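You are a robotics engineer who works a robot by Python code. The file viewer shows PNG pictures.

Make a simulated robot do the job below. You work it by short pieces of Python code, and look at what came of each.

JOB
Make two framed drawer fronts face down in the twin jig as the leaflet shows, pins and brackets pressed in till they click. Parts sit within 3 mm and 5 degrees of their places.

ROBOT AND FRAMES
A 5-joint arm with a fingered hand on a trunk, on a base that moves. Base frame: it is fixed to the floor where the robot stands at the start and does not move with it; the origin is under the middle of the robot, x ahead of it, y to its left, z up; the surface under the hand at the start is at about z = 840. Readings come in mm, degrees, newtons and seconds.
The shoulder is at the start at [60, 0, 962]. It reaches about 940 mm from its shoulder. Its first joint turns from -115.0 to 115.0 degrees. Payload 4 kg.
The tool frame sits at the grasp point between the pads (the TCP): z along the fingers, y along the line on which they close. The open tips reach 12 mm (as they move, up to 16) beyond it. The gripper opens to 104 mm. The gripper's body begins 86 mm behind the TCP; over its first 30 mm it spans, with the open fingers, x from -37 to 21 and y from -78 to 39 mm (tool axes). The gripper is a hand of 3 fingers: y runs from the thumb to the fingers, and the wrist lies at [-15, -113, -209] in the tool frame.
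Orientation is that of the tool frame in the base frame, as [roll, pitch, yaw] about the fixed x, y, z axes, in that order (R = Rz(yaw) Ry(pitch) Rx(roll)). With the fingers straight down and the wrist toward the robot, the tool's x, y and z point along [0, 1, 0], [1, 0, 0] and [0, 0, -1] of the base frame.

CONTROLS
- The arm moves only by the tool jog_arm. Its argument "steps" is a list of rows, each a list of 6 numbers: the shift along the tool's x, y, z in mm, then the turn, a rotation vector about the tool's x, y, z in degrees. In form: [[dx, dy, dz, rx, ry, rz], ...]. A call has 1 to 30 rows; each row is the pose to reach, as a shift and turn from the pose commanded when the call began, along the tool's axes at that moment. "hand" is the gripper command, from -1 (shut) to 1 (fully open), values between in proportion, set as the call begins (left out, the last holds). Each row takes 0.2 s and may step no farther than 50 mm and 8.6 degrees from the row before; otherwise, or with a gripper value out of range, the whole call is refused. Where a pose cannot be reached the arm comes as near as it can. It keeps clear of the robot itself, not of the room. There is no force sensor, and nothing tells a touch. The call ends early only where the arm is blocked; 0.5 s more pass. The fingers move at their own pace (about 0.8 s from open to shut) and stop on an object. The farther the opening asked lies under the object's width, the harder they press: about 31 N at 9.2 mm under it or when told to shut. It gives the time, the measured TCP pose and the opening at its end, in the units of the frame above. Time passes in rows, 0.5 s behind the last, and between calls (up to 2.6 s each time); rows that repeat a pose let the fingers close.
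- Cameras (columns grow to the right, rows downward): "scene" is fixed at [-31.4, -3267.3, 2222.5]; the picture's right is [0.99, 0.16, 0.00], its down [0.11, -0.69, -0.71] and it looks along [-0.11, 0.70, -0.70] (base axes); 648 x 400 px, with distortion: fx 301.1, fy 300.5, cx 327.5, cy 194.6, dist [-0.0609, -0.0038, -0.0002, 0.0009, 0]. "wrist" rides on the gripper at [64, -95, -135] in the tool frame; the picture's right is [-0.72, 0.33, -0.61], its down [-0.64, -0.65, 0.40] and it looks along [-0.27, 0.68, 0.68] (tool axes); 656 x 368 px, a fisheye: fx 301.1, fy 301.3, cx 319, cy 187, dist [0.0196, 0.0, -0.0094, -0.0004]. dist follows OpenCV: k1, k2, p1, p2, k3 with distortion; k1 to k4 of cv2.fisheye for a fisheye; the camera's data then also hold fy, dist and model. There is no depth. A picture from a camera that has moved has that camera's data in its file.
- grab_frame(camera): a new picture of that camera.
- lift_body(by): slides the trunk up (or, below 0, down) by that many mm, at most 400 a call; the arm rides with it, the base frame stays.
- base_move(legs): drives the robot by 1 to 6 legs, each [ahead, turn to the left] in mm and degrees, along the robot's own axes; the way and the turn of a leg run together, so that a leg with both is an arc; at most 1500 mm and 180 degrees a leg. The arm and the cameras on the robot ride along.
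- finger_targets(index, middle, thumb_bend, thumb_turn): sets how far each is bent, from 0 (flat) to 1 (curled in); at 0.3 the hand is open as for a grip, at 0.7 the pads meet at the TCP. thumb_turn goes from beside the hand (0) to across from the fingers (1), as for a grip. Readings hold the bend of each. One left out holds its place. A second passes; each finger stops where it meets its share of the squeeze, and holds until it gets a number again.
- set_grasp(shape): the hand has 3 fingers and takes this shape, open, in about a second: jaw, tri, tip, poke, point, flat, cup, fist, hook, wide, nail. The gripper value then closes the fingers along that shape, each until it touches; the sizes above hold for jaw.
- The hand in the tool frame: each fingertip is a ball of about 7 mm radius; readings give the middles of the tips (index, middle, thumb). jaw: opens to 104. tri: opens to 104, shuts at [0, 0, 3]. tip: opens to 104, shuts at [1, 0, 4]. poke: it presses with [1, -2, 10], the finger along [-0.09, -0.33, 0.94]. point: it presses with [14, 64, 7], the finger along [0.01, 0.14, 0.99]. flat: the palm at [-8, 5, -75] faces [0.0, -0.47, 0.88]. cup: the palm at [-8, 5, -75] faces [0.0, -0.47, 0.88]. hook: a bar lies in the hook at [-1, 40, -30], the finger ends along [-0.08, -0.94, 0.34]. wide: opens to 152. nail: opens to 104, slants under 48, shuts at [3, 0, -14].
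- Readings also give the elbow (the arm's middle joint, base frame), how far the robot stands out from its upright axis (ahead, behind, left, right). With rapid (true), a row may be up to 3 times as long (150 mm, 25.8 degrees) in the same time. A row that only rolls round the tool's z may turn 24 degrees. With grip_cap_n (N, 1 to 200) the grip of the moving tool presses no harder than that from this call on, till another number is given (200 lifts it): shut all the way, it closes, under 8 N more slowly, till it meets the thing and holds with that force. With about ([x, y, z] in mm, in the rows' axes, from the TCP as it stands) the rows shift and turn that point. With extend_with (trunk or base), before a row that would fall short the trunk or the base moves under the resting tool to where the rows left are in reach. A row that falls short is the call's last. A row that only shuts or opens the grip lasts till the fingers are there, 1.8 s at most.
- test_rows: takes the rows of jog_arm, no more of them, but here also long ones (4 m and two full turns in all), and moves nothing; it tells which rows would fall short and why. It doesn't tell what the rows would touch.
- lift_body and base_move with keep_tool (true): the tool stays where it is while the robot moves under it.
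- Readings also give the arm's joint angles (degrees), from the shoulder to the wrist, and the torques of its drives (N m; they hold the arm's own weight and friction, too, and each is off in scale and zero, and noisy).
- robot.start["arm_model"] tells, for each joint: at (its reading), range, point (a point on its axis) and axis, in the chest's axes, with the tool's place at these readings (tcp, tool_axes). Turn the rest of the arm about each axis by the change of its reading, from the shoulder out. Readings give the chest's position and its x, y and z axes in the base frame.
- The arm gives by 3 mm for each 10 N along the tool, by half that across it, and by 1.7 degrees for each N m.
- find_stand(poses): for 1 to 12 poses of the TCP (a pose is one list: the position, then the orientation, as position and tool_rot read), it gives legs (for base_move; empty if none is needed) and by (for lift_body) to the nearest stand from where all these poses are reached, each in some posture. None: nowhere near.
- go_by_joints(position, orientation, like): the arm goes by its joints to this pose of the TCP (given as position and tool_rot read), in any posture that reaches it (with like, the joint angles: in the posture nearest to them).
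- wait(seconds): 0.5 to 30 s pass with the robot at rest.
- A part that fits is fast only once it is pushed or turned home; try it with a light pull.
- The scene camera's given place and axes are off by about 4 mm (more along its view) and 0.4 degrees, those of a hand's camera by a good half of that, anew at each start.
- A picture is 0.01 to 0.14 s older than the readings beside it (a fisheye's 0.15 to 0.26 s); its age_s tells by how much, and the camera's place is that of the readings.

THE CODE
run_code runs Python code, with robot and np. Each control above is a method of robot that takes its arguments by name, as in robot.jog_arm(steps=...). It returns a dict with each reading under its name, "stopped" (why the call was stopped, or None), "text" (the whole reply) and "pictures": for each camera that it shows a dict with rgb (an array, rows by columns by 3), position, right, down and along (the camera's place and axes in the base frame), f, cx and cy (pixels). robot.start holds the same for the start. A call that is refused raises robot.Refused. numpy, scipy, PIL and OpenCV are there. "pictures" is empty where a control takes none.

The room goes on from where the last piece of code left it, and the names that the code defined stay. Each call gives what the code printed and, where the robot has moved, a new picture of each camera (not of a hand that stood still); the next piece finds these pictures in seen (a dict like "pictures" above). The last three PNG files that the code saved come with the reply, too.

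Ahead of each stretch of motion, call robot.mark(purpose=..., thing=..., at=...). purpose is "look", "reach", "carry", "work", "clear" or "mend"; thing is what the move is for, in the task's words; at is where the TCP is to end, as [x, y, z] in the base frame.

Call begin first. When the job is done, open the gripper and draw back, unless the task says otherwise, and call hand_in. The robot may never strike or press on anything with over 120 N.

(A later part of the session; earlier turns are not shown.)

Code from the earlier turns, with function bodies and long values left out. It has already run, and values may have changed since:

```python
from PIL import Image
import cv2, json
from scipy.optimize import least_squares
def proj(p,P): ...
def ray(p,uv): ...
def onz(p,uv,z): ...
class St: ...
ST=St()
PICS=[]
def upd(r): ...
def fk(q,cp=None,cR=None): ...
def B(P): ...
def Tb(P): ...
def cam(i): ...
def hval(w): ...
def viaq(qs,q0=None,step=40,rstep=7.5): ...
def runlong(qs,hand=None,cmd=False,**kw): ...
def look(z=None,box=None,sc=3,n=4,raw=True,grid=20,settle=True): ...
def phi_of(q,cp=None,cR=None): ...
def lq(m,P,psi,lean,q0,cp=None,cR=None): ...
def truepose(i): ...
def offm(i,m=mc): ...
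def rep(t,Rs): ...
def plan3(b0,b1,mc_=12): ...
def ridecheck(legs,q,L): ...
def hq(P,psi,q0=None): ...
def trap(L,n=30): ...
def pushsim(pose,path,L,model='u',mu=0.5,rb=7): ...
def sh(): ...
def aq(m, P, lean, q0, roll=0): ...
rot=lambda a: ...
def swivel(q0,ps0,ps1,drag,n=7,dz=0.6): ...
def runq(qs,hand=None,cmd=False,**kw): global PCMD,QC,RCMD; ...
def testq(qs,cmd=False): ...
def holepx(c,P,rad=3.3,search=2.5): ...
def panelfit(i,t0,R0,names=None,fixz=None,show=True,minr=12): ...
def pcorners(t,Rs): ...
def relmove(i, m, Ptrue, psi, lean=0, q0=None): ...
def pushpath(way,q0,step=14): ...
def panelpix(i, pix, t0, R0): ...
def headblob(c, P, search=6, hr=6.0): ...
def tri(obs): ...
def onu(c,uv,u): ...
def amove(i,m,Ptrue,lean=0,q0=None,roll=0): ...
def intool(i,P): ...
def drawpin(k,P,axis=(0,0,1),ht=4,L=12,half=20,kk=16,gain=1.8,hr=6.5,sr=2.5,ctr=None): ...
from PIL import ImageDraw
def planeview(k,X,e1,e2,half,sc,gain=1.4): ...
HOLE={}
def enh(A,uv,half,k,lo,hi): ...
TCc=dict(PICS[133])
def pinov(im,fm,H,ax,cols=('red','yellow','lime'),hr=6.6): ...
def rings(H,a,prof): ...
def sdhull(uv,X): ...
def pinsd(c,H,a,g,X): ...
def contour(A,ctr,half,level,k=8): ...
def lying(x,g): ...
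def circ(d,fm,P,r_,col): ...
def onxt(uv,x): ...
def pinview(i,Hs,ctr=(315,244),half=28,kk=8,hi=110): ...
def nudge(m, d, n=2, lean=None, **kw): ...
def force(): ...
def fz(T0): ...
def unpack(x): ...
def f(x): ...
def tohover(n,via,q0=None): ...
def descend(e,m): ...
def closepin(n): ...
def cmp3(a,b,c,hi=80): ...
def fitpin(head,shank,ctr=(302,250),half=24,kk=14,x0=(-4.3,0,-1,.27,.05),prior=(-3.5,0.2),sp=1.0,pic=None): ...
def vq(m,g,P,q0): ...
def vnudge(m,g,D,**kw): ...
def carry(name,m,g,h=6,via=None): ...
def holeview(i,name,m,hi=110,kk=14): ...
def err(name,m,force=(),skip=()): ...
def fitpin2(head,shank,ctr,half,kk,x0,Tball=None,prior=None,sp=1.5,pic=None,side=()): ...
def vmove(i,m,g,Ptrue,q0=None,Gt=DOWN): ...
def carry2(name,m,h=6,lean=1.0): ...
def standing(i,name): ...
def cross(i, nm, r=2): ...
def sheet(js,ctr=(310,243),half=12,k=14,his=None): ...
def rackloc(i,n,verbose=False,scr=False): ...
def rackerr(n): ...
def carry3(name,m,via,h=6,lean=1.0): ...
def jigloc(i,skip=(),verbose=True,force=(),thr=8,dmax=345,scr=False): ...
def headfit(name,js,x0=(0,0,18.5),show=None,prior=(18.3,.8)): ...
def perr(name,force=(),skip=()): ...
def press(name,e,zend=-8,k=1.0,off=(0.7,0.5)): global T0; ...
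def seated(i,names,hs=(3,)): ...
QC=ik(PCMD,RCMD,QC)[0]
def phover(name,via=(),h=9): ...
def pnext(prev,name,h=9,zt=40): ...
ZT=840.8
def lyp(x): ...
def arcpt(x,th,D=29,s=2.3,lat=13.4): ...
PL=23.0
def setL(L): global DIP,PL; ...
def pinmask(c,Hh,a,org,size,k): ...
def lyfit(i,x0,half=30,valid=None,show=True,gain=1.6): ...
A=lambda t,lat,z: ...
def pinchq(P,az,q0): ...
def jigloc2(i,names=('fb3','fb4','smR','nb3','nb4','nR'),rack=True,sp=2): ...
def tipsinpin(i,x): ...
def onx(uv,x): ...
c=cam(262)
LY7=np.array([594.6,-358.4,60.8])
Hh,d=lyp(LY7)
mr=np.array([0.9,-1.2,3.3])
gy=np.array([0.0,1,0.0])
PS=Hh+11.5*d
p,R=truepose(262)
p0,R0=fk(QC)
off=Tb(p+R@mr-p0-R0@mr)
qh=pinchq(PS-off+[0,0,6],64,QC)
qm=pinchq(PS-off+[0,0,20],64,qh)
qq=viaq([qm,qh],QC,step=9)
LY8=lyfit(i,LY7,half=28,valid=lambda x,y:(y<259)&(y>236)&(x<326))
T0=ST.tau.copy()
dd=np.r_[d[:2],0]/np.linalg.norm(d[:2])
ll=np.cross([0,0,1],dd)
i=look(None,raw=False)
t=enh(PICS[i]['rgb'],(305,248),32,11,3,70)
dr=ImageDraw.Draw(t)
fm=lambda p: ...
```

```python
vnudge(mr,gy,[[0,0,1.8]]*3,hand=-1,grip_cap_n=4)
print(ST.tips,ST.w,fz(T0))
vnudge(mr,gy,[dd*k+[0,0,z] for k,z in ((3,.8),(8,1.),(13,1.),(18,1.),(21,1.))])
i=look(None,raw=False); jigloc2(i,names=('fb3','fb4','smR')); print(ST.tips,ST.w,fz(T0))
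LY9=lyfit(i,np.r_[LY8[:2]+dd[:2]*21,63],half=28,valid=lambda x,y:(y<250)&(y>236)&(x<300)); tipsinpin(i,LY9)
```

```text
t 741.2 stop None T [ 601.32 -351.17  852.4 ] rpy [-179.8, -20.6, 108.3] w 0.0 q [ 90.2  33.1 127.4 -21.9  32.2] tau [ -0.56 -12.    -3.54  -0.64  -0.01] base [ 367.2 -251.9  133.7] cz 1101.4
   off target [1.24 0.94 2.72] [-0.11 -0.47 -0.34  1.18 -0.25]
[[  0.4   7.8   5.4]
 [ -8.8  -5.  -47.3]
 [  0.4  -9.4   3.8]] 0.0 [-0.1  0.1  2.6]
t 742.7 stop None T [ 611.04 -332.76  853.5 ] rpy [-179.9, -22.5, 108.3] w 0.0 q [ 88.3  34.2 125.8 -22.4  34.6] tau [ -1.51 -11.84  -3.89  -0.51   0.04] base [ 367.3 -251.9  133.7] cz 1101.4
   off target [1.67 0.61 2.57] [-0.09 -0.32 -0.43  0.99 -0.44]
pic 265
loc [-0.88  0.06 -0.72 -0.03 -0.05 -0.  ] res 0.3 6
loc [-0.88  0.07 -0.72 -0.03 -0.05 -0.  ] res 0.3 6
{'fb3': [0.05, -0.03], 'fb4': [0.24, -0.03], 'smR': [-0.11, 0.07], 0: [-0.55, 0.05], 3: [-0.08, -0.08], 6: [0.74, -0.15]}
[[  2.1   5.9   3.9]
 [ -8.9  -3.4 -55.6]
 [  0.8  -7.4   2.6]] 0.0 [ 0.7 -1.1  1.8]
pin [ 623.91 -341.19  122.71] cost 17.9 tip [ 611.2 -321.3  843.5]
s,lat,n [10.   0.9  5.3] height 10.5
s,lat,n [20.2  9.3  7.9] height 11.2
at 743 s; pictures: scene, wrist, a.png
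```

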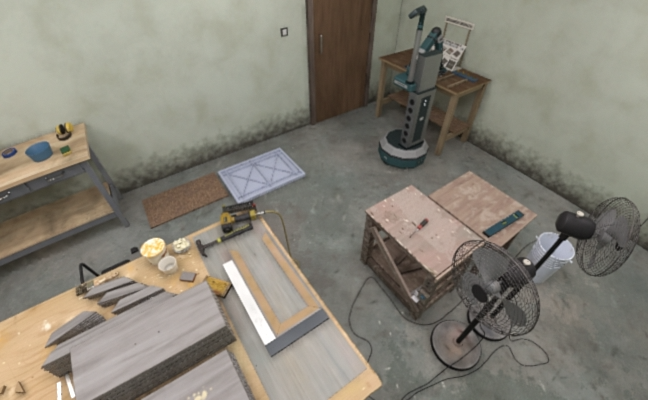

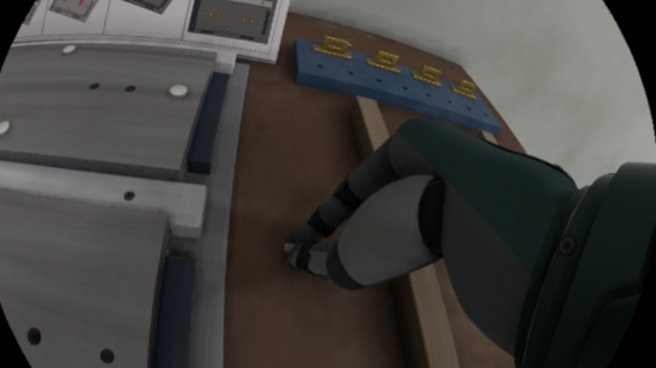

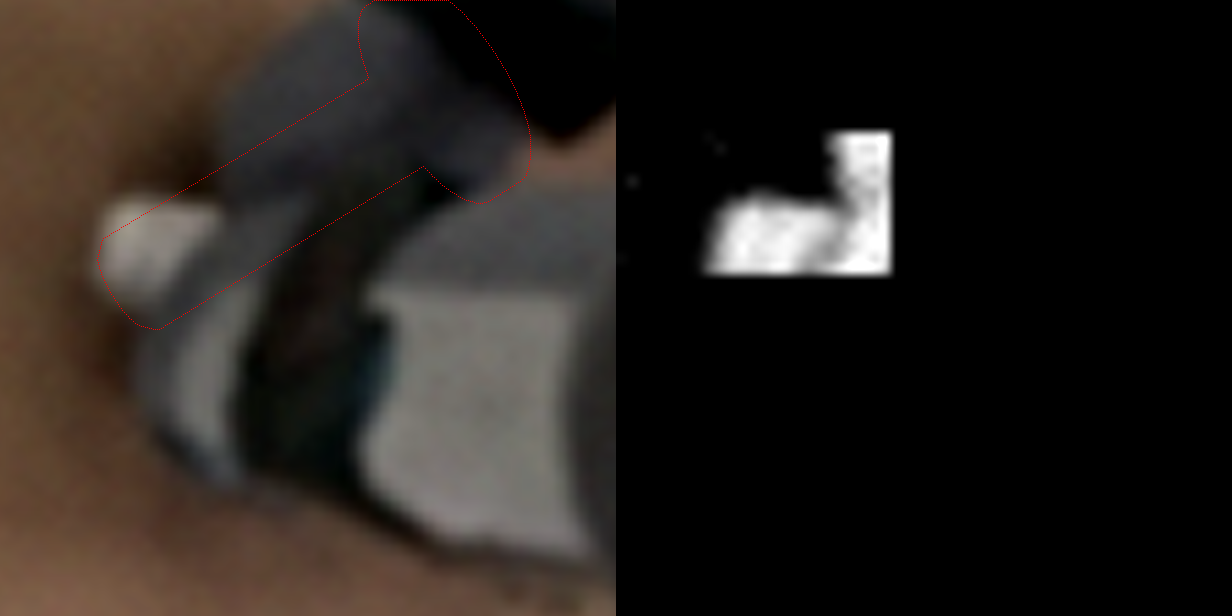

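```python
robot.mark(purpose='mend',thing='pin',at=[float(x) for x in B([606,-334,868])])
p,R=fk(QC); Pc=Tb(p+R@mr)
q1=pinchq(Pc+[0,0,5],64,QC); q2=pinchq(Pc+[-1,0,14],72,q1); q3=pinchq(Pc+[-3,-1,26],88,q2); print(phi_of(q3,ST.cp,ST.cR))
runlong(viaq([q1,q2,q3],QC,step=10),cmd=True)
r=upd(robot.set_grasp(shape='nail')); print(ST.tips)
i=look(None,raw=True); jigloc2(i,rack=False)
LY9=lyfit(i,[603,-344,70],half=28,valid=lambda x,y:(x+1.15*y<625))
```

```text
-3.6853740948744558
t 745.0 stop None T [ 609.43 -333.56  879.1 ] rpy [-179.9, -3.5, 132.4] w 0.0 q [ 86.8  29.5 121.3  -7.8   5.7] tau [ -0.65 -13.92  -5.13  -0.88   0.08] base [ 367.3 -251.9  133.7] cz 1101.4
   off target [1.8  0.28 1.57] [-0.02 -0.1  -0.41  0.66 -0.39]
[[ -0.5  54.4   2.8]
 [ -8.8  -4.  -49.4]
 [  0.4 -56.9   2.3]]
pic 266
loc [-0.23 -0.44 -0.35 -0.15  0.11 -0.06] res 0.38 5
loc [-0.23 -0.44 -0.35 -0.15  0.11 -0.06] res 0.38 5
{'fb3': [0.11, -0.2], 'fb4': [0.04, 0.04], 'smR': [-0.03, 0.3], 'nb4': [-0.03, -0.07], 'nR': [0.01, -0.01]}
pin [ 609.12 -342.93   76.17] cost 21.4 tip [ 614.8 -320.   843.5]
at 748 s; pictures: scene, wrist, a.png
```

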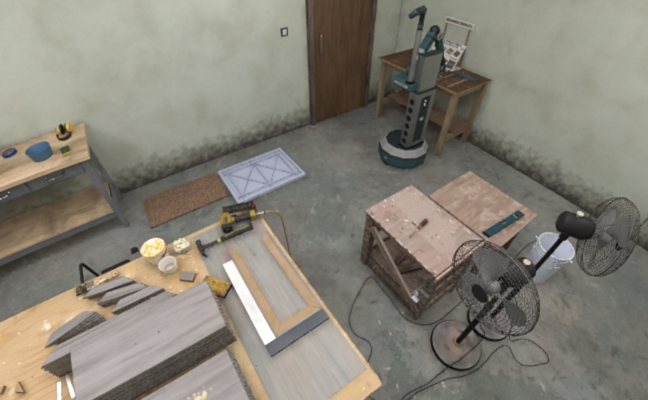

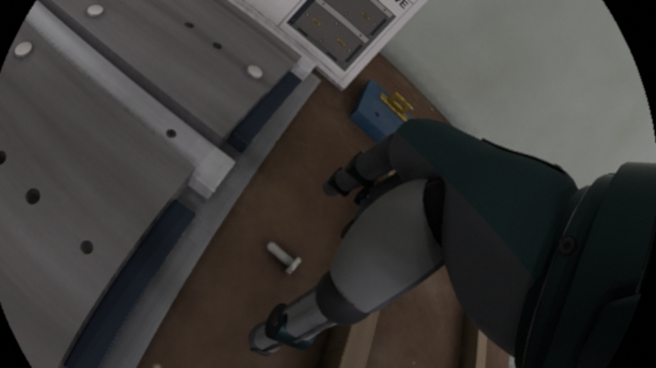

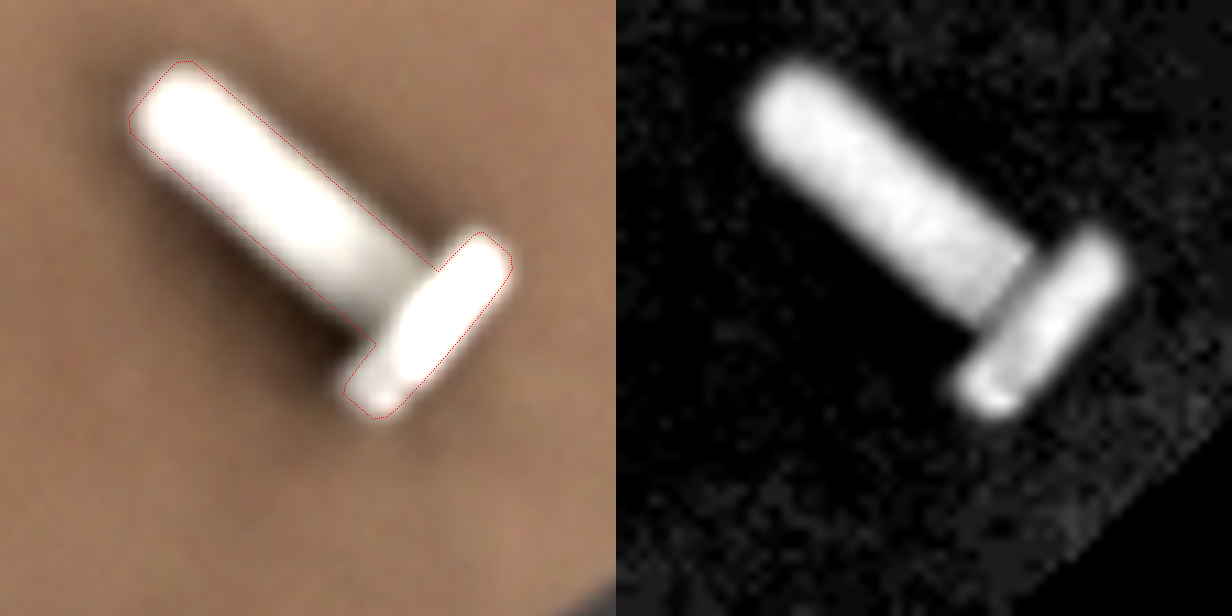

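```python
Hh,d=lyp(LY9); dd=np.r_[d[:2],0]/np.linalg.norm(d[:2]); ll=np.cross([0,0,1],dd)
p,R=truepose(266); p0,R0=fk(QC); off=Tb(p-p0); print(off)
mr=np.array([2.2,-1.0,-14.5]); PS=Hh+10.2*d; PS[2]=ZT+8.5
robot.mark(purpose='reach',thing='pin',at=[float(x) for x in B(PS-[0,0,14.5])])
qh=pinchq(PS-off+[0,0,6],84,QC); qm=pinchq(PS-off+[0,0,30],86,qh); print(qh,phi_of(qh,ST.cp,ST.cR))
qq=viaq([qm,qh],QC,step=8)
runlong(qq,hand=hval(17),cmd=True,grip_cap_n=200)
i=look(None,raw=False); jigloc2(i,rack=False); print(ST.tips,ST.w); T0=ST.tau.copy()
tipsinpin(i,LY9)
def tipview(i,x=None,ctr=(318,238),half=36,k=10,hi=80):
    t=enh(PICS[i]['rgb'],ctr,half,k,3,hi); t2=t.copy(); dr=ImageDraw.Draw(t2); fm=lambda p:((np.array(p)-[ctr[0]-half,ctr[1]-half])*k-.5)
    for tp in PICS[i]['tips'][[0,2]]: circ(dr,fm,tp,6.75,'lime')
    if x is not None:
        Hh,d=lyp(x)
        for y in fm(proj(cam(i),rings(B(Hh),B(d),[(6.65,0),(6.65,3),(2.95,PL-1)]))): dr.ellipse([y[0]-1,y[1]-1,y[0]+1,y[1]+1],fill='red')
    S=2*half*k; im=Image.new('RGB',(2*S,S)); im.paste(t,(0,0)); im.paste(t2,(S,0)); im.save('a.png')
tipview(i,LY9)
```

```text
[1.48 0.54 2.58]
[ 87.25  35.77 120.82 -14.07  10.58] -6.4151770782732775
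t 750.1 stop None T [ 611.69 -333.67  839.4 ] rpy [-179.9, -6.3, 128.2] w 20.1 q [ 87.2  35.6 120.5 -13.6  10.4] tau [ -0.6  -14.53  -4.6   -0.85   0.04] base [ 367.2 -251.9  133.7] cz 1101.4
   off target [1.84 0.44 2.17] [-0.05 -0.17 -0.32  0.47 -0.18]
pic 267
loc [ 0.    0.46 -0.36 -0.09  0.01  0.01] res 0.49 3
loc [ 0.    0.46 -0.36 -0.09  0.01  0.01] res 0.49 3
{'fb4': [0.07, -0.16], 'smR': [-0.1, 0.26], 'nR': [0.01, -0.04]}
[[  2.6  15.5 -14.1]
 [ -9.6  -5.  -46.9]
 [  2.1 -15.8 -16.2]] 17.5
s,lat,n [ 11.9 -16.3   9.1] height 13.8
s,lat,n [ 6.6 14.6 10.2] height 15.9
at 751 s; pictures: scene, wrist, a.png
```

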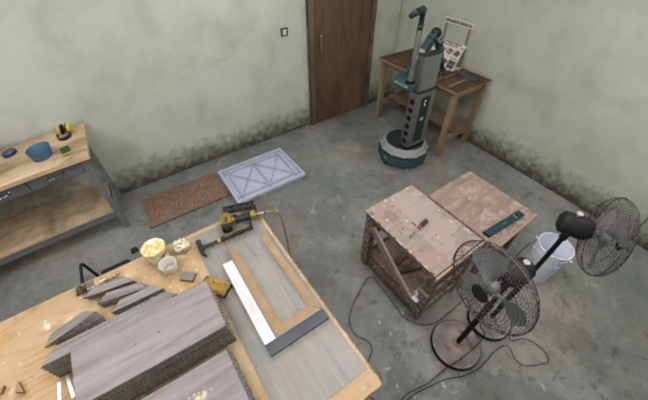

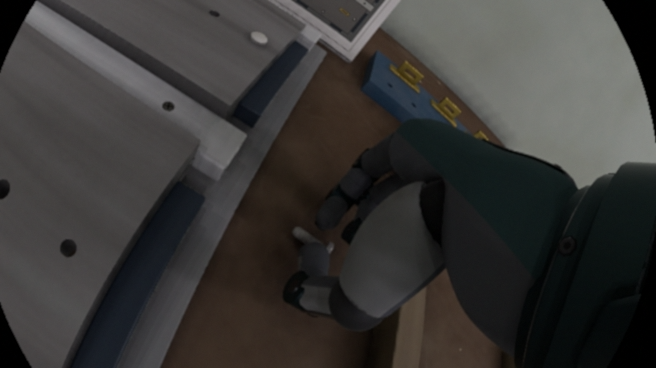

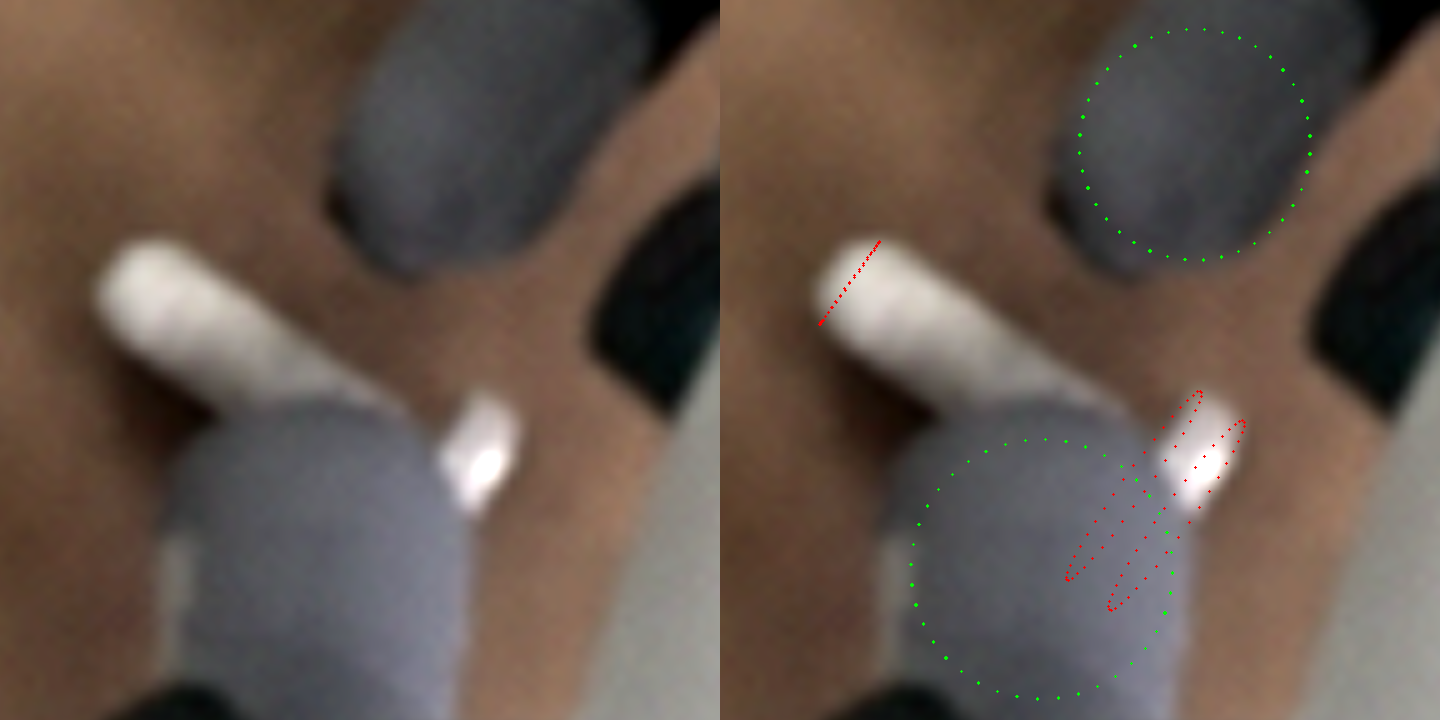

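```python
vnudge(mr,gy,[dd*.4+ll*.4+[0,0,-3.7],dd*.5+ll*.5+[0,0,-7.5]])
i=look(None,raw=False); jigloc2(i,rack=False); print(ST.tips,ST.w,fz(T0),ST.tau-T0)
tipsinpin(i,LY9); tipview(i,LY9)
```

```text
t 751.3 stop None T [ 614.31 -333.69  832.3 ] rpy [180.0, -6.3, 128.3] w 17.0 q [ 87.2  36.7 120.3 -14.5  10.4] tau [ -0.7  -14.3   -4.63  -0.91   0.06] base [ 367.2 -251.9  133.7] cz 1101.4
   off target [ 2.15 -0.19  2.47] [ 0.01 -0.21 -0.36  0.56 -0.26]
pic 268
loc [-0.42  1.28  0.32 -0.02  0.02 -0.12] res 0.05 2
loc [-0.42  1.28  0.32 -0.02  0.02 -0.12] res 0.05 2
{'smR': [0.01, 0.04], 'nR': [0.0, -0.02]}
[[  2.6  15.5 -14.1]
 [ -9.6  -5.  -46.9]
 [  2.5 -16.3 -14.5]] 17.0 [ 0.2 -0.3  0.1] [-0.14  0.12  0.17  0.04  0.01]
s,lat,n [ 12.8 -16.    2. ] height 6.7
s,lat,n [ 8.3 15.5  1.7] height 7.2
at 752 s; pictures: scene, wrist, a.png
```

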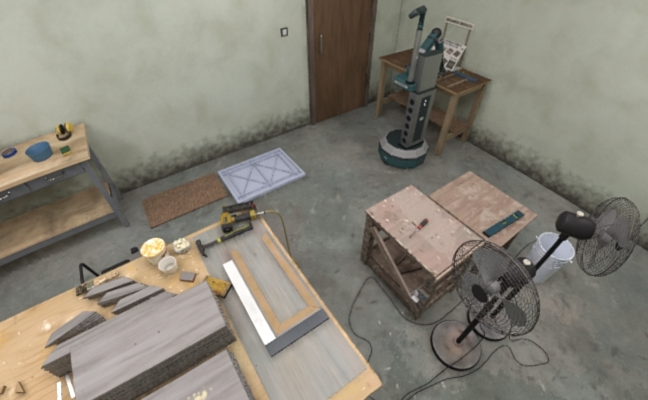

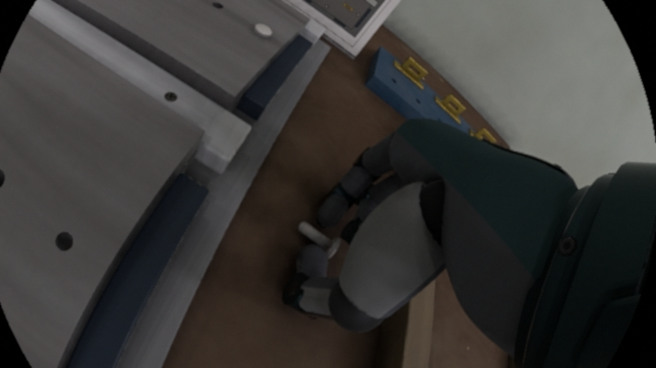

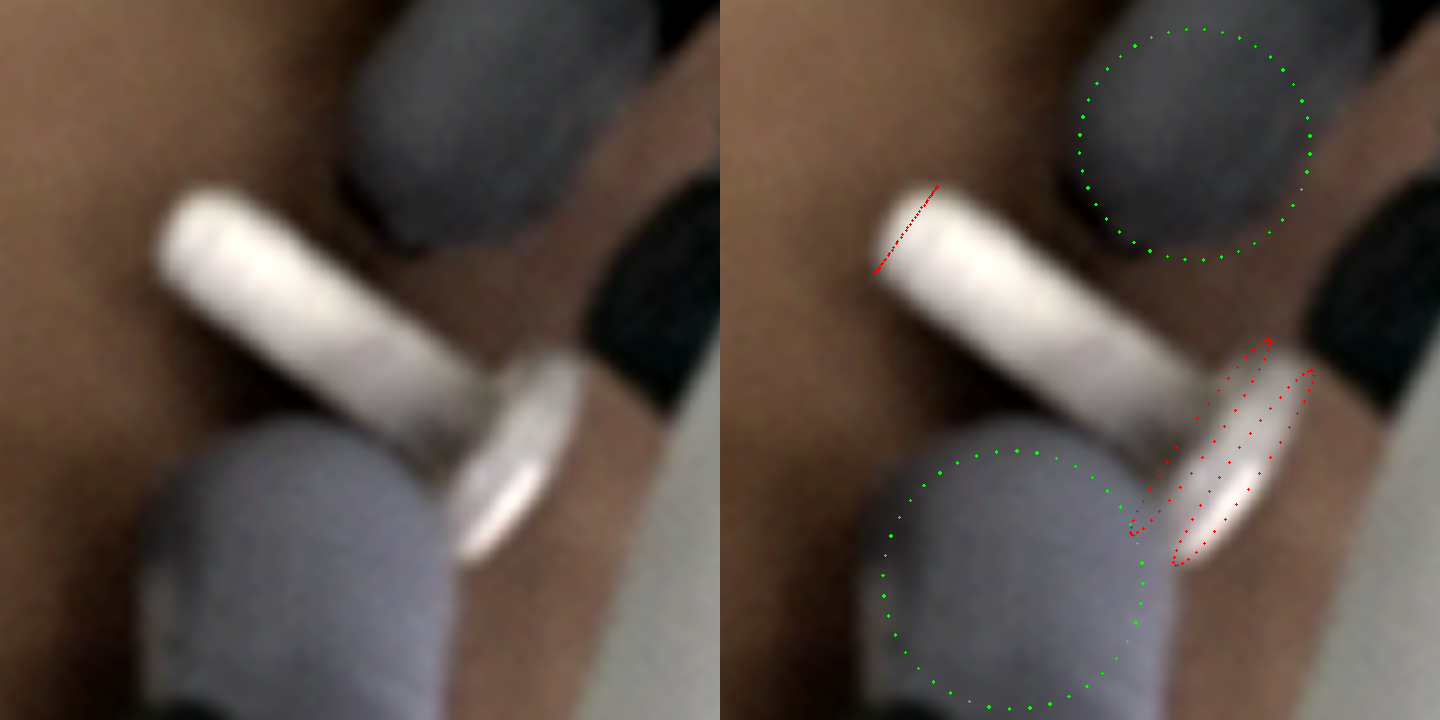

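```python
vnudge(mr,gy,[[0,0,-2.0]]); print(fz(T0),ST.tips.ravel())
vnudge(mr,gy,[[0,0,0]]*2,hand=-1,grip_cap_n=5)
i=look(None,raw=False); jigloc2(i,rack=False); print(ST.tips,ST.w,fz(T0))
tipsinpin(i,LY9); tipview(i,LY9)
```

```text
t 752.4 stop None T [ 614.24 -333.76  831.8 ] rpy [180.0, -6.3, 128.3] w 17.1 q [ 87.2  36.9 120.3 -14.6  10.4] tau [ -0.43 -11.89  -3.91  -0.66  -0.01] base [ 367.2 -251.9  133.7] cz 1101.5
   off target [ 1.4  -0.2   3.17] [ 0.01 -0.32 -0.3   0.7  -0.26]
[-2.4  0.2  6.2] [  2.6  15.5 -14.1  -9.6  -5.  -46.9   2.5 -16.3 -14.5]
t 753.3 stop None T [ 614.41 -335.46  832.3 ] rpy [179.9, -6.3, 128.3] w 8.2 q [ 87.2  36.9 120.2 -14.7  10.4] tau [ -0.81 -11.88  -3.11  -0.05  -0.01] base [ 367.3 -251.9  133.7] cz 1101.4
   off target [ 3.05 -0.18  3.31] [ 0.01 -0.32 -0.4   0.6  -0.26]
pic 269
loc [ 0.01 -0.26 -0.48 -0.05  0.02 -0.14] res 0.05 2
loc [ 0.01 -0.26 -0.48 -0.05  0.02 -0.14] res 0.05 2
{'smR': [0.01, 0.04], 'nR': [0.0, -0.02]}
[[  4.4   6.1 -15.2]
 [ -9.   -3.9 -50.8]
 [  1.1 -11.  -15.9]] 3.9 [0.7 0.1 2.7]
s,lat,n [13.3 -6.9  2.1] height 6.7
s,lat,n [7.7 9.6 1.4] height 7.1
at 754 s; pictures: scene, wrist, a.png
```

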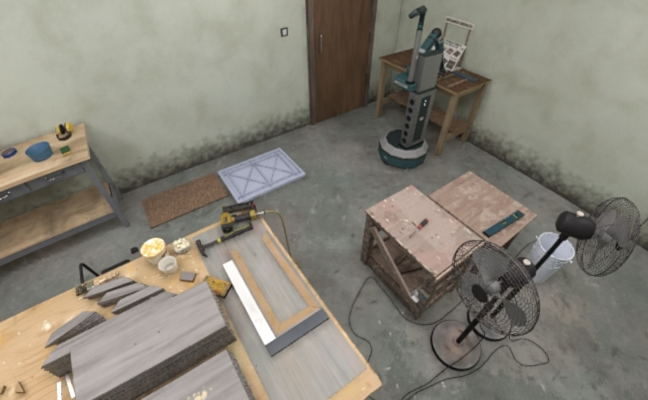

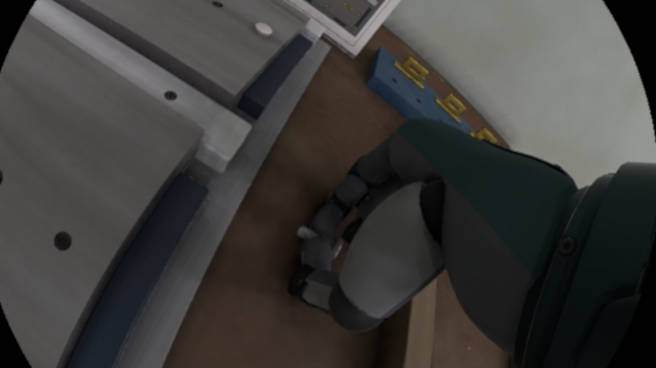

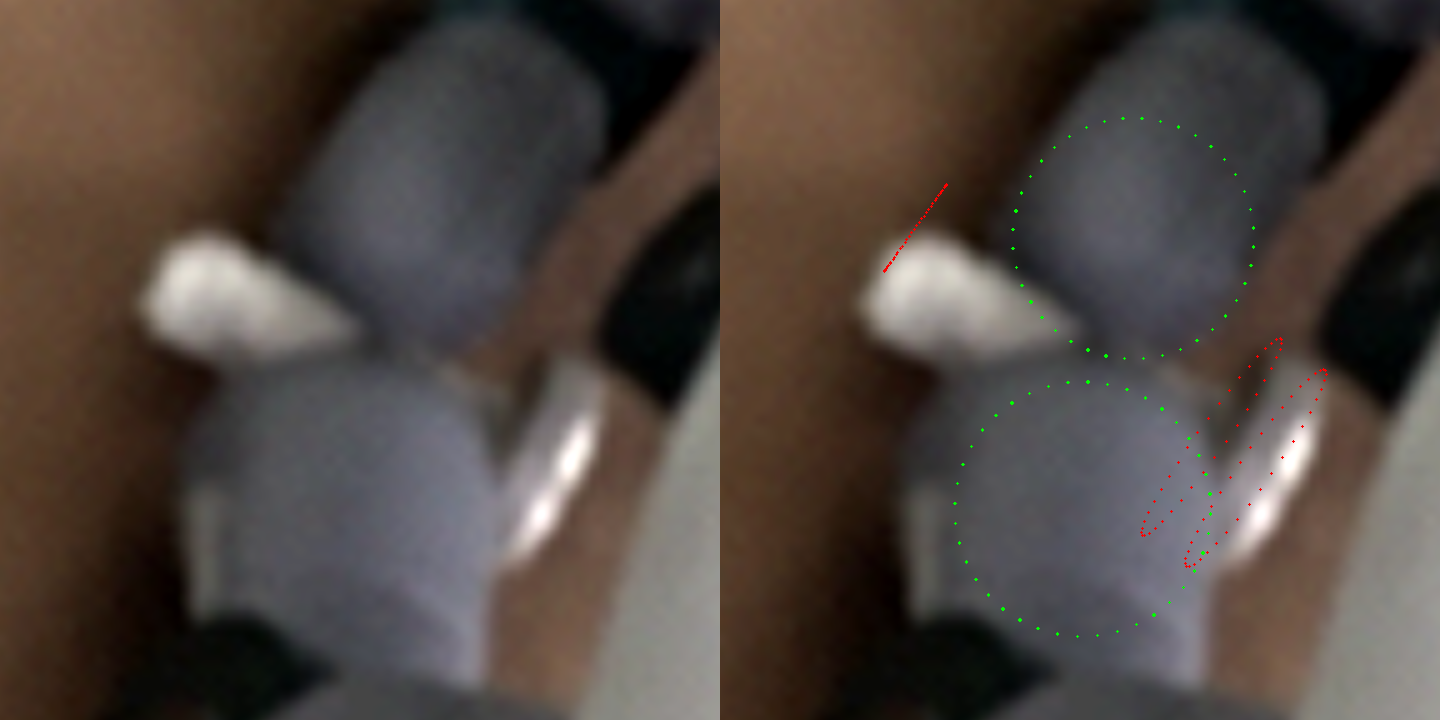

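```python
robot.mark(purpose='carry',thing='pin',at=[float(x) for x in B(HOLE['nR']+[0,0,12])])
vnudge(mr,gy,[[0,0,8],[0,0,16],[0,0,22]])
i=look(None,raw=False); print(ST.tips,ST.w,fz(T0)); tipview(i)
```

```text
t 754.9 stop None T [ 613.32 -333.85  852.1 ] rpy [-180.0, -6.3, 128.3] w 0.0 q [ 87.2  33.8 120.9 -12.   10.4] tau [ -0.67 -13.97  -5.09  -0.81   0.08] base [ 367.2 -251.9  133.7] cz 1101.4
   off target [ 0.94 -0.29  0.69] [ 0.01 -0.03 -0.3   0.52 -0.26]
pic 270
[[  4.3   4.4 -14. ]
 [ -9.6  -3.9 -57.1]
 [  1.8  -9.8 -14.9]] 0.0 [-1.4 -0.2  2.3]
at 755 s; pictures: scene, wrist, a.png
```

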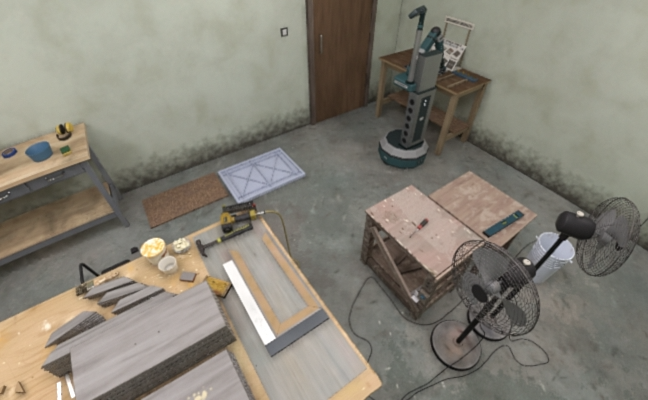

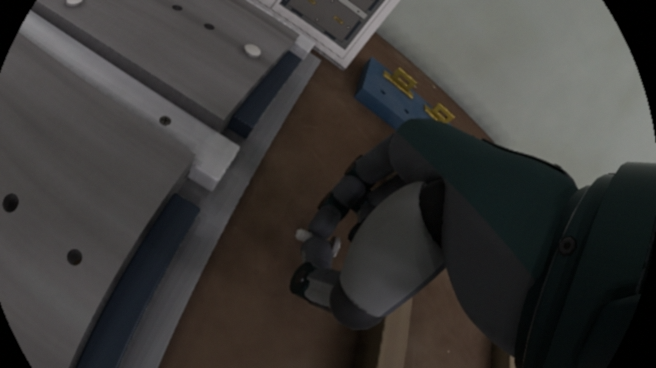

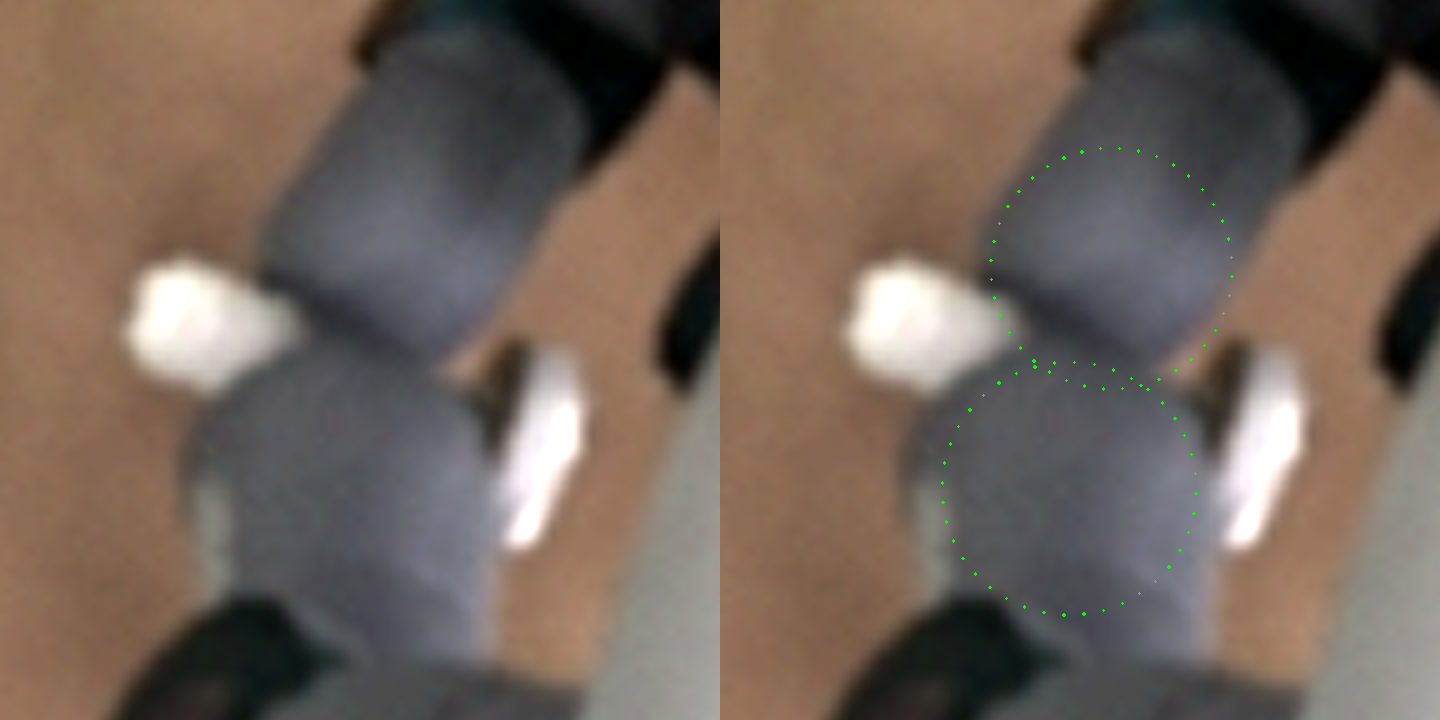

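```python
i=look(None,raw=False,n=8,settle=False)
HP=[(6.65,0.6),(6.65,2.8),(6.0,0),(6.4,3)]; SP=[(2.95,3),(2.95,22.3),(2.6,23.2),(1.7,23.9),(.5,24.1)]
def fitheld(i,head,shank,x0,groove=(3,-2.6,-11.8),sg=1.0,ctr=(318,238),half=36,kk=10,hi=90):
    g=lambda P:(np.array(P,float)+.5)/kk+[ctr[0]-half,ctr[1]-half]
    def ax(x): a=np.array([1.,x[3],x[4]]); return a/np.linalg.norm(a)
    def f(x):
        a=ax(x); v=np.array(groove)-x[:3]; v=v-(v@a)*a
        return np.r_[sdhull(proj(TCc,rings(x[:3],a,HP)),g(head))/.4,sdhull(proj(TCc,rings(x[:3],a,SP)),g(shank))/.3,v/sg]
    rr=least_squares(f,x0); x=rr.x; a=ax(x); C=np.linalg.inv(rr.jac.T@rr.jac)
    print('head',x[:3],'axis',a,'from z %.1f'%np.degrees(np.arccos(a[2])),'tip',x[:3]+24*a,'sd',np.sqrt(np.diag(C)),'res',rr.fun.round(1))
    fm=lambda p:((np.array(p)-[ctr[0]-half,ctr[1]-half])*kk-.5); t=enh(PICS[i]['rgb'],ctr,half,kk,3,hi); t2=t.copy(); dr=ImageDraw.Draw(t2)
    for prof in (HP,SP):
        hull=cv2.convexHull(fm(proj(TCc,rings(x[:3],a,prof))).astype(np.float32))[:,0]; dr.line([tuple(h) for h in hull]+[tuple(hull[0])],fill='red')
    S=2*half*kk; im=Image.new('RGB',(2*S,S)); im.paste(t,(0,0)); im.paste(t2,(S,0)); im.save('a.png'); return x[:3],a
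Hp,ap=fitheld(i,[(520,338),(558,350),(578,400),(582,432),(565,482),(540,543),(510,549),(483,410),(495,358)],[(127,335),(137,282),(175,260),(215,266),(260,282),(150,371),(200,391),(465,375)],[-7,0,-15,-.2,.3])
```

```text
pic 271
head [ -7.17  -2.22 -17.03] axis [ 0.95 -0.13  0.3 ] from z 72.6 tip [15.54 -5.23 -9.88] sd [0.28 0.42 0.54 0.01 0.02] res [ 0.4 -1.6 -1.6  1.   1.1  2.8 -2.  -2.5  1.5  0.1  1.4  0.1  2.   2.8  2.3  2.2  0.6 -0.5  1.   1.9]
at 755 s; pictures: a.png
```

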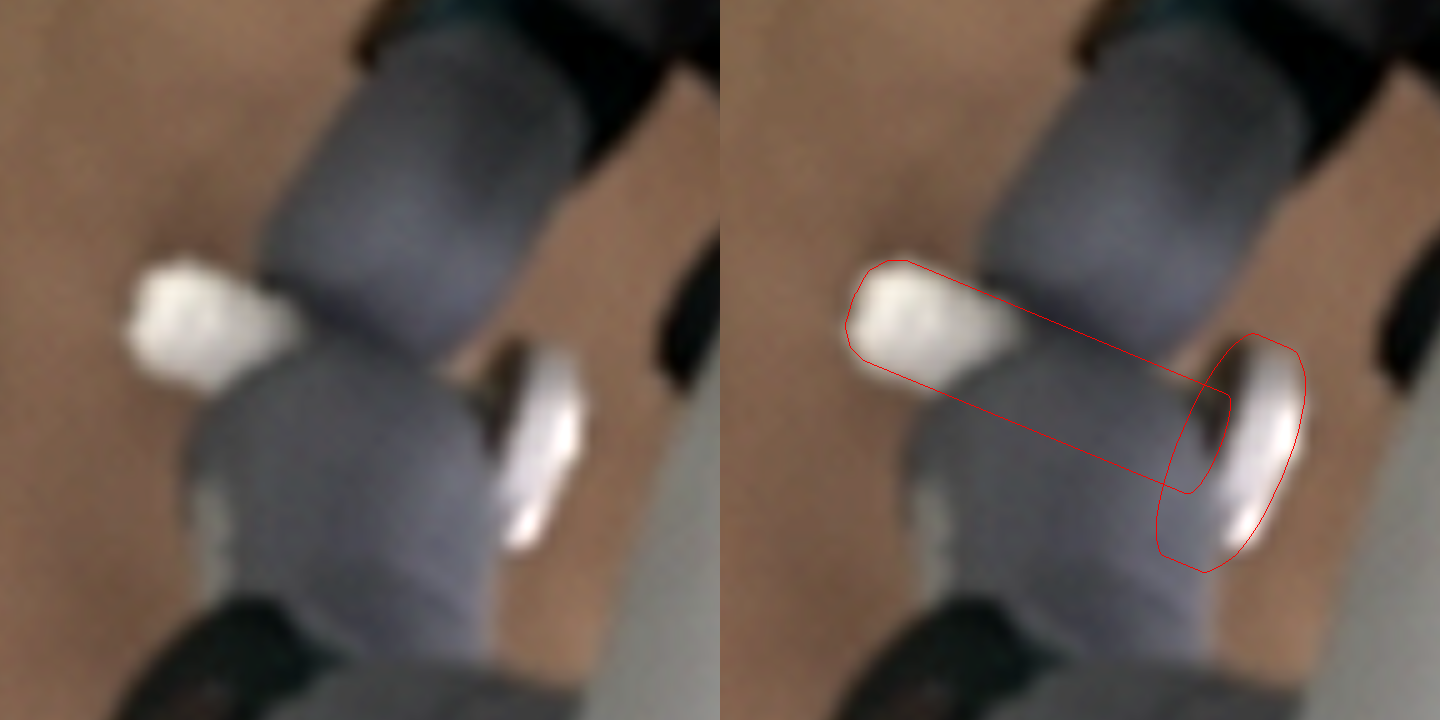

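```python
im=Image.new('RGB',(1440,720))
A=PICS[271]['rgb']**0.6
im.paste(enh(A,(304,235),12,30,4,19),(0,0)); im.paste(enh(A,(334,246),15,24,4,21),(720,0)); im.save('b.png')
x=lyfit(269,[609.5,-343,84],half=28,valid=lambda x,y:((x<311)&(y<238)&(y>215))|((x>333)&(x<342)&(y>238)&(y<260)))
p,R=truepose(269); Hh,d=lyp(x); print(R.T@(B(Hh)-p),R.T@B(d))
```

```text
pin [ 607.06 -343.68   79.41] cost 17.3 tip [ 611.4 -320.5  843.5]
[ -8.8   -4.55 -17.01] [0.95 0.08 0.29]
at 755 s; pictures: b.png, a.png
```

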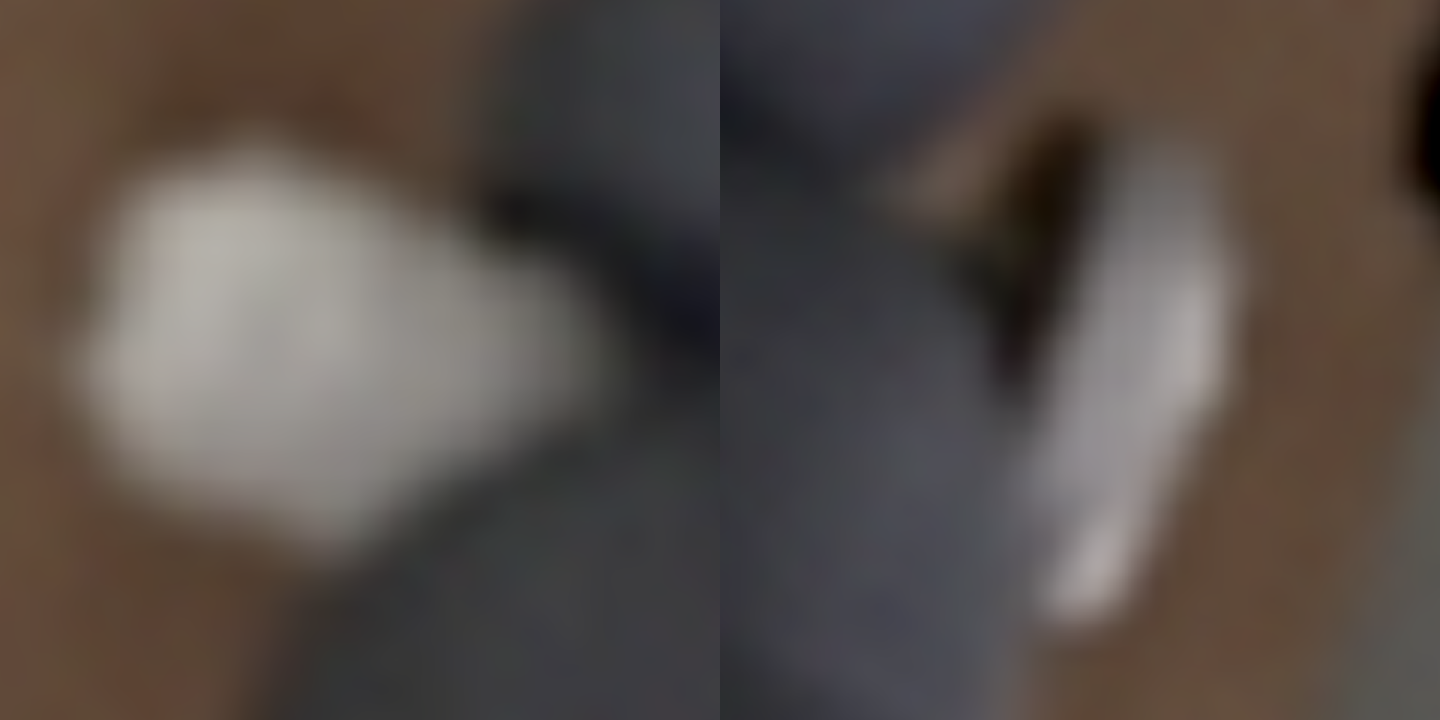

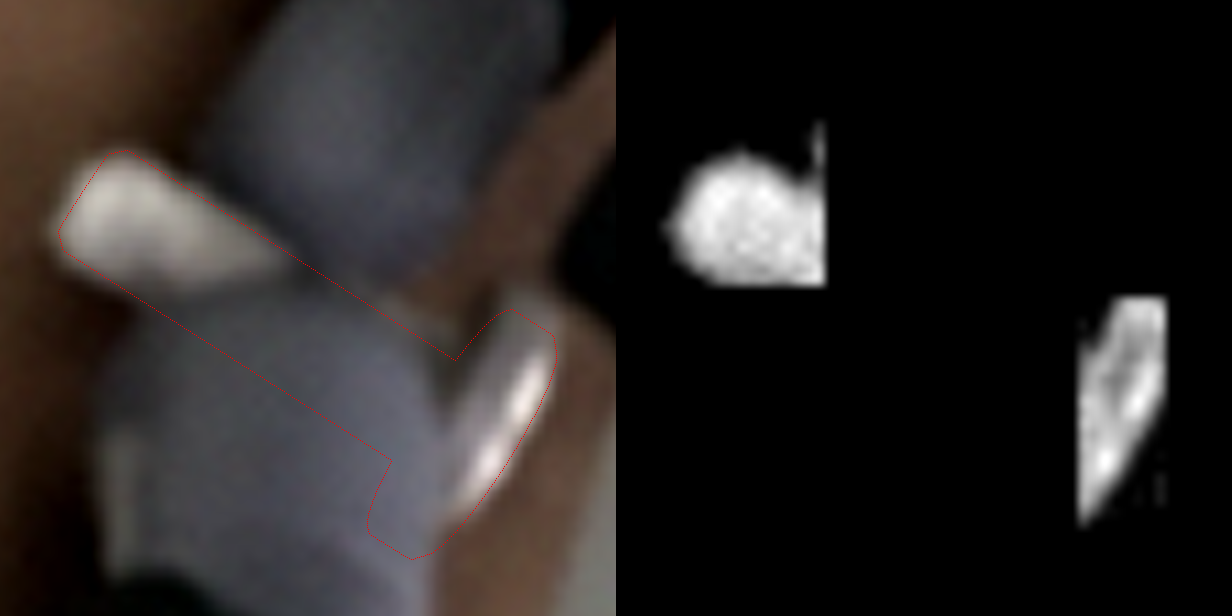

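```python
mt=Hp+24*ap; GD=np.array([.87,-.03,.49]); GD/=np.linalg.norm(GD); print(mt,np.degrees(np.arccos(GD@ap)))
BOX=[((429.5,1030),(-900,600),840.8),((440,815),(-290,75),849),((463,790),(-256,46),871.3),((455,800),(-276,70),862),((440,780),(-412,-388),864)]
SPH={'cam':((64,-95,-135),28),'cam2':((45,-80,-125),22),'wrist':((-15,-113,-209),50),'body':((-8,-25,-105),30),'body2':((-8,-60,-120),30),'thumbMCP':((2,-52,-70),22),'thumbIP':((1,-34,-28),11),'thumb':((1.8,-9.8,-14.5),8.3),'index':((4.3,4.4,-14),6.8),'iDIP':((4,26,-22),8),'iPIP':((7,45,-45),9),'iMCP':((10,30,-90),14)}
def clr(q):
    p,R=fk(q); out={}
    for n,(c_,r_) in SPH.items():
        X=Tb(p+R@np.array(c_,float)); out[n]=min(np.linalg.norm([max(a[0]-X[0],0,X[0]-a[1]),max(b[0]-X[1],0,X[1]-b[1]),max(X[2]-z,0)]) for a,b,z in BOX)-r_
    return out
def Gt(ph): g=np.array([np.sin(np.radians(ph)),-.03,np.cos(np.radians(ph))]); return g/np.linalg.norm(g)
p,R=fk(QC); P0=Tb(p+R@mt); print(P0)
WP=[(np.array([605,-312,895.]),5),(np.array([570,-268,912.]),32),(HOLE['nR']+[4,-5,32],54),(HOLE['nR']+[0,0,20],60)]
qs=[];q=QC
for X,ph in WP: q=vq(mt,Gt(ph),X,q); qs.append(q); print(q)
qq=viaq(qs,QC,step=30,rstep=6.5); print(len(qq))
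print({n:round(min(clr(q)[n] for q in qq),1) for n in SPH})
for ph in (60,66,72):
    q=vq(mt,Gt(ph),HOLE['nR']+[0,0,-5],qs[-1]); print(ph,q,{n:round(v,1) for n,v in clr(q).items()},Tb(fk(q)[0]+fk(q)[1]@np.array([64,-95,-135.])))
```

```text
[15.54 -5.23 -9.88] 13.056932600745508
[ 606.9  -318.99  862.1 ]
[ 85.23  28.71 121.21  -8.92  -7.96]
[ 76.56  23.15 131.58 -23.52 -44.76]
[ 70.65  27.77 142.03 -52.99 -64.98]
[ 69.52  33.07 143.07 -63.75 -69.44]
17
{'cam': np.float64(55.1), 'cam2': np.float64(55.3), 'wrist': np.float64(132.8), 'body': np.float64(57.2), 'body2': np.float64(66.5), 'thumbMCP': np.float64(38.7), 'thumbIP': np.float64(29.8), 'thumb': np.float64(21.6), 'index': np.float64(22.9), 'iDIP': np.float64(28.9), 'iPIP': np.float64(37.3), 'iMCP': np.float64(51.8)}
60 [ 69.52  38.49 141.54 -67.64 -69.44] {'cam': np.float64(36.2), 'cam2': np.float64(37.0), 'wrist': np.float64(113.9), 'body': np.float64(32.2), 'body2': np.float64(42.5), 'thumbMCP': np.float64(14.0), 'thumbIP': np.float64(5.1), 'thumb': np.float64(0.6), 'index': np.float64(0.2), 'iDIP': np.float64(3.9), 'iPIP': np.float64(12.3), 'iMCP': np.float64(26.8)} [ 382.09 -271.02  884.06]
66 [ 69.17  42.06 141.9  -76.11 -73.61] {'cam': np.float64(27.6), 'cam2': np.float64(28.6), 'wrist': np.float64(107.3), 'body': np.float64(24.6), 'body2': np.float64(36.3), 'thumbMCP': np.float64(9.3), 'thumbIP': np.float64(4.1), 'thumb': np.float64(0.9), 'index': np.float64(0.3), 'iDIP': np.float64(3.3), 'iPIP': np.float64(9.5), 'iMCP': np.float64(19.6)} [ 382.21 -275.5   870.1 ]
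72 [ 68.85  46.04 141.7  -84.54 -77.56] {'cam': np.float64(20.4), 'cam2': np.float64(18.8), 'wrist': np.float64(98.1), 'body': np.float64(17.2), 'body2': np.float64(30.6), 'thumbMCP': np.float64(4.3), 'thumbIP': np.float64(2.8), 'thumb': np.float64(0.9), 'index': np.float64(0.3), 'iDIP': np.float64(2.5), 'iPIP': np.float64(6.3), 'iMCP': np.float64(11.9)} [ 383.53 -279.35  856.06]
at 755 s; pictures: none, as the robot has not moved
```

```python
robot.mark(purpose='carry',thing='pin',at=[float(x) for x in fk(vq(mt,Gt(60),HOLE['nR']+[0,0,-5],qs[-1]))[0]])
runlong(qq,cmd=True)
i=look(None,raw=True,n=6); print(ST.tips,ST.w)
im=Image.new('RGB',(1440,720)); im.paste(enh(PICS[271]['rgb'],(318,238),36,10,3,90),(0,0)); im.paste(enh(PICS[i]['rgb'],(318,238),36,10,3,110),(720,0)); im.save('b.png')
```

```text
t 759.2 stop None T [ 557.14 -234.83  902.  ] rpy [177.0, 59.8, -160.0] w 0.0 q [ 69.5  32.6 142.8 -62.7 -69.5] tau [ -0.98 -11.28  -2.54  -1.21   0.12] base [ 367.2 -251.9  133.7] cz 1101.4
   off target [1.69 0.81 1.46] [-0.02 -0.47 -0.27  1.05 -0.06]
pic 272
[[  4.3   4.4 -14. ]
 [ -9.6  -3.9 -57.1]
 [  3.   -9.7 -14.2]] 0.0
at 760 s; pictures: scene, wrist, a.png, b.png
```

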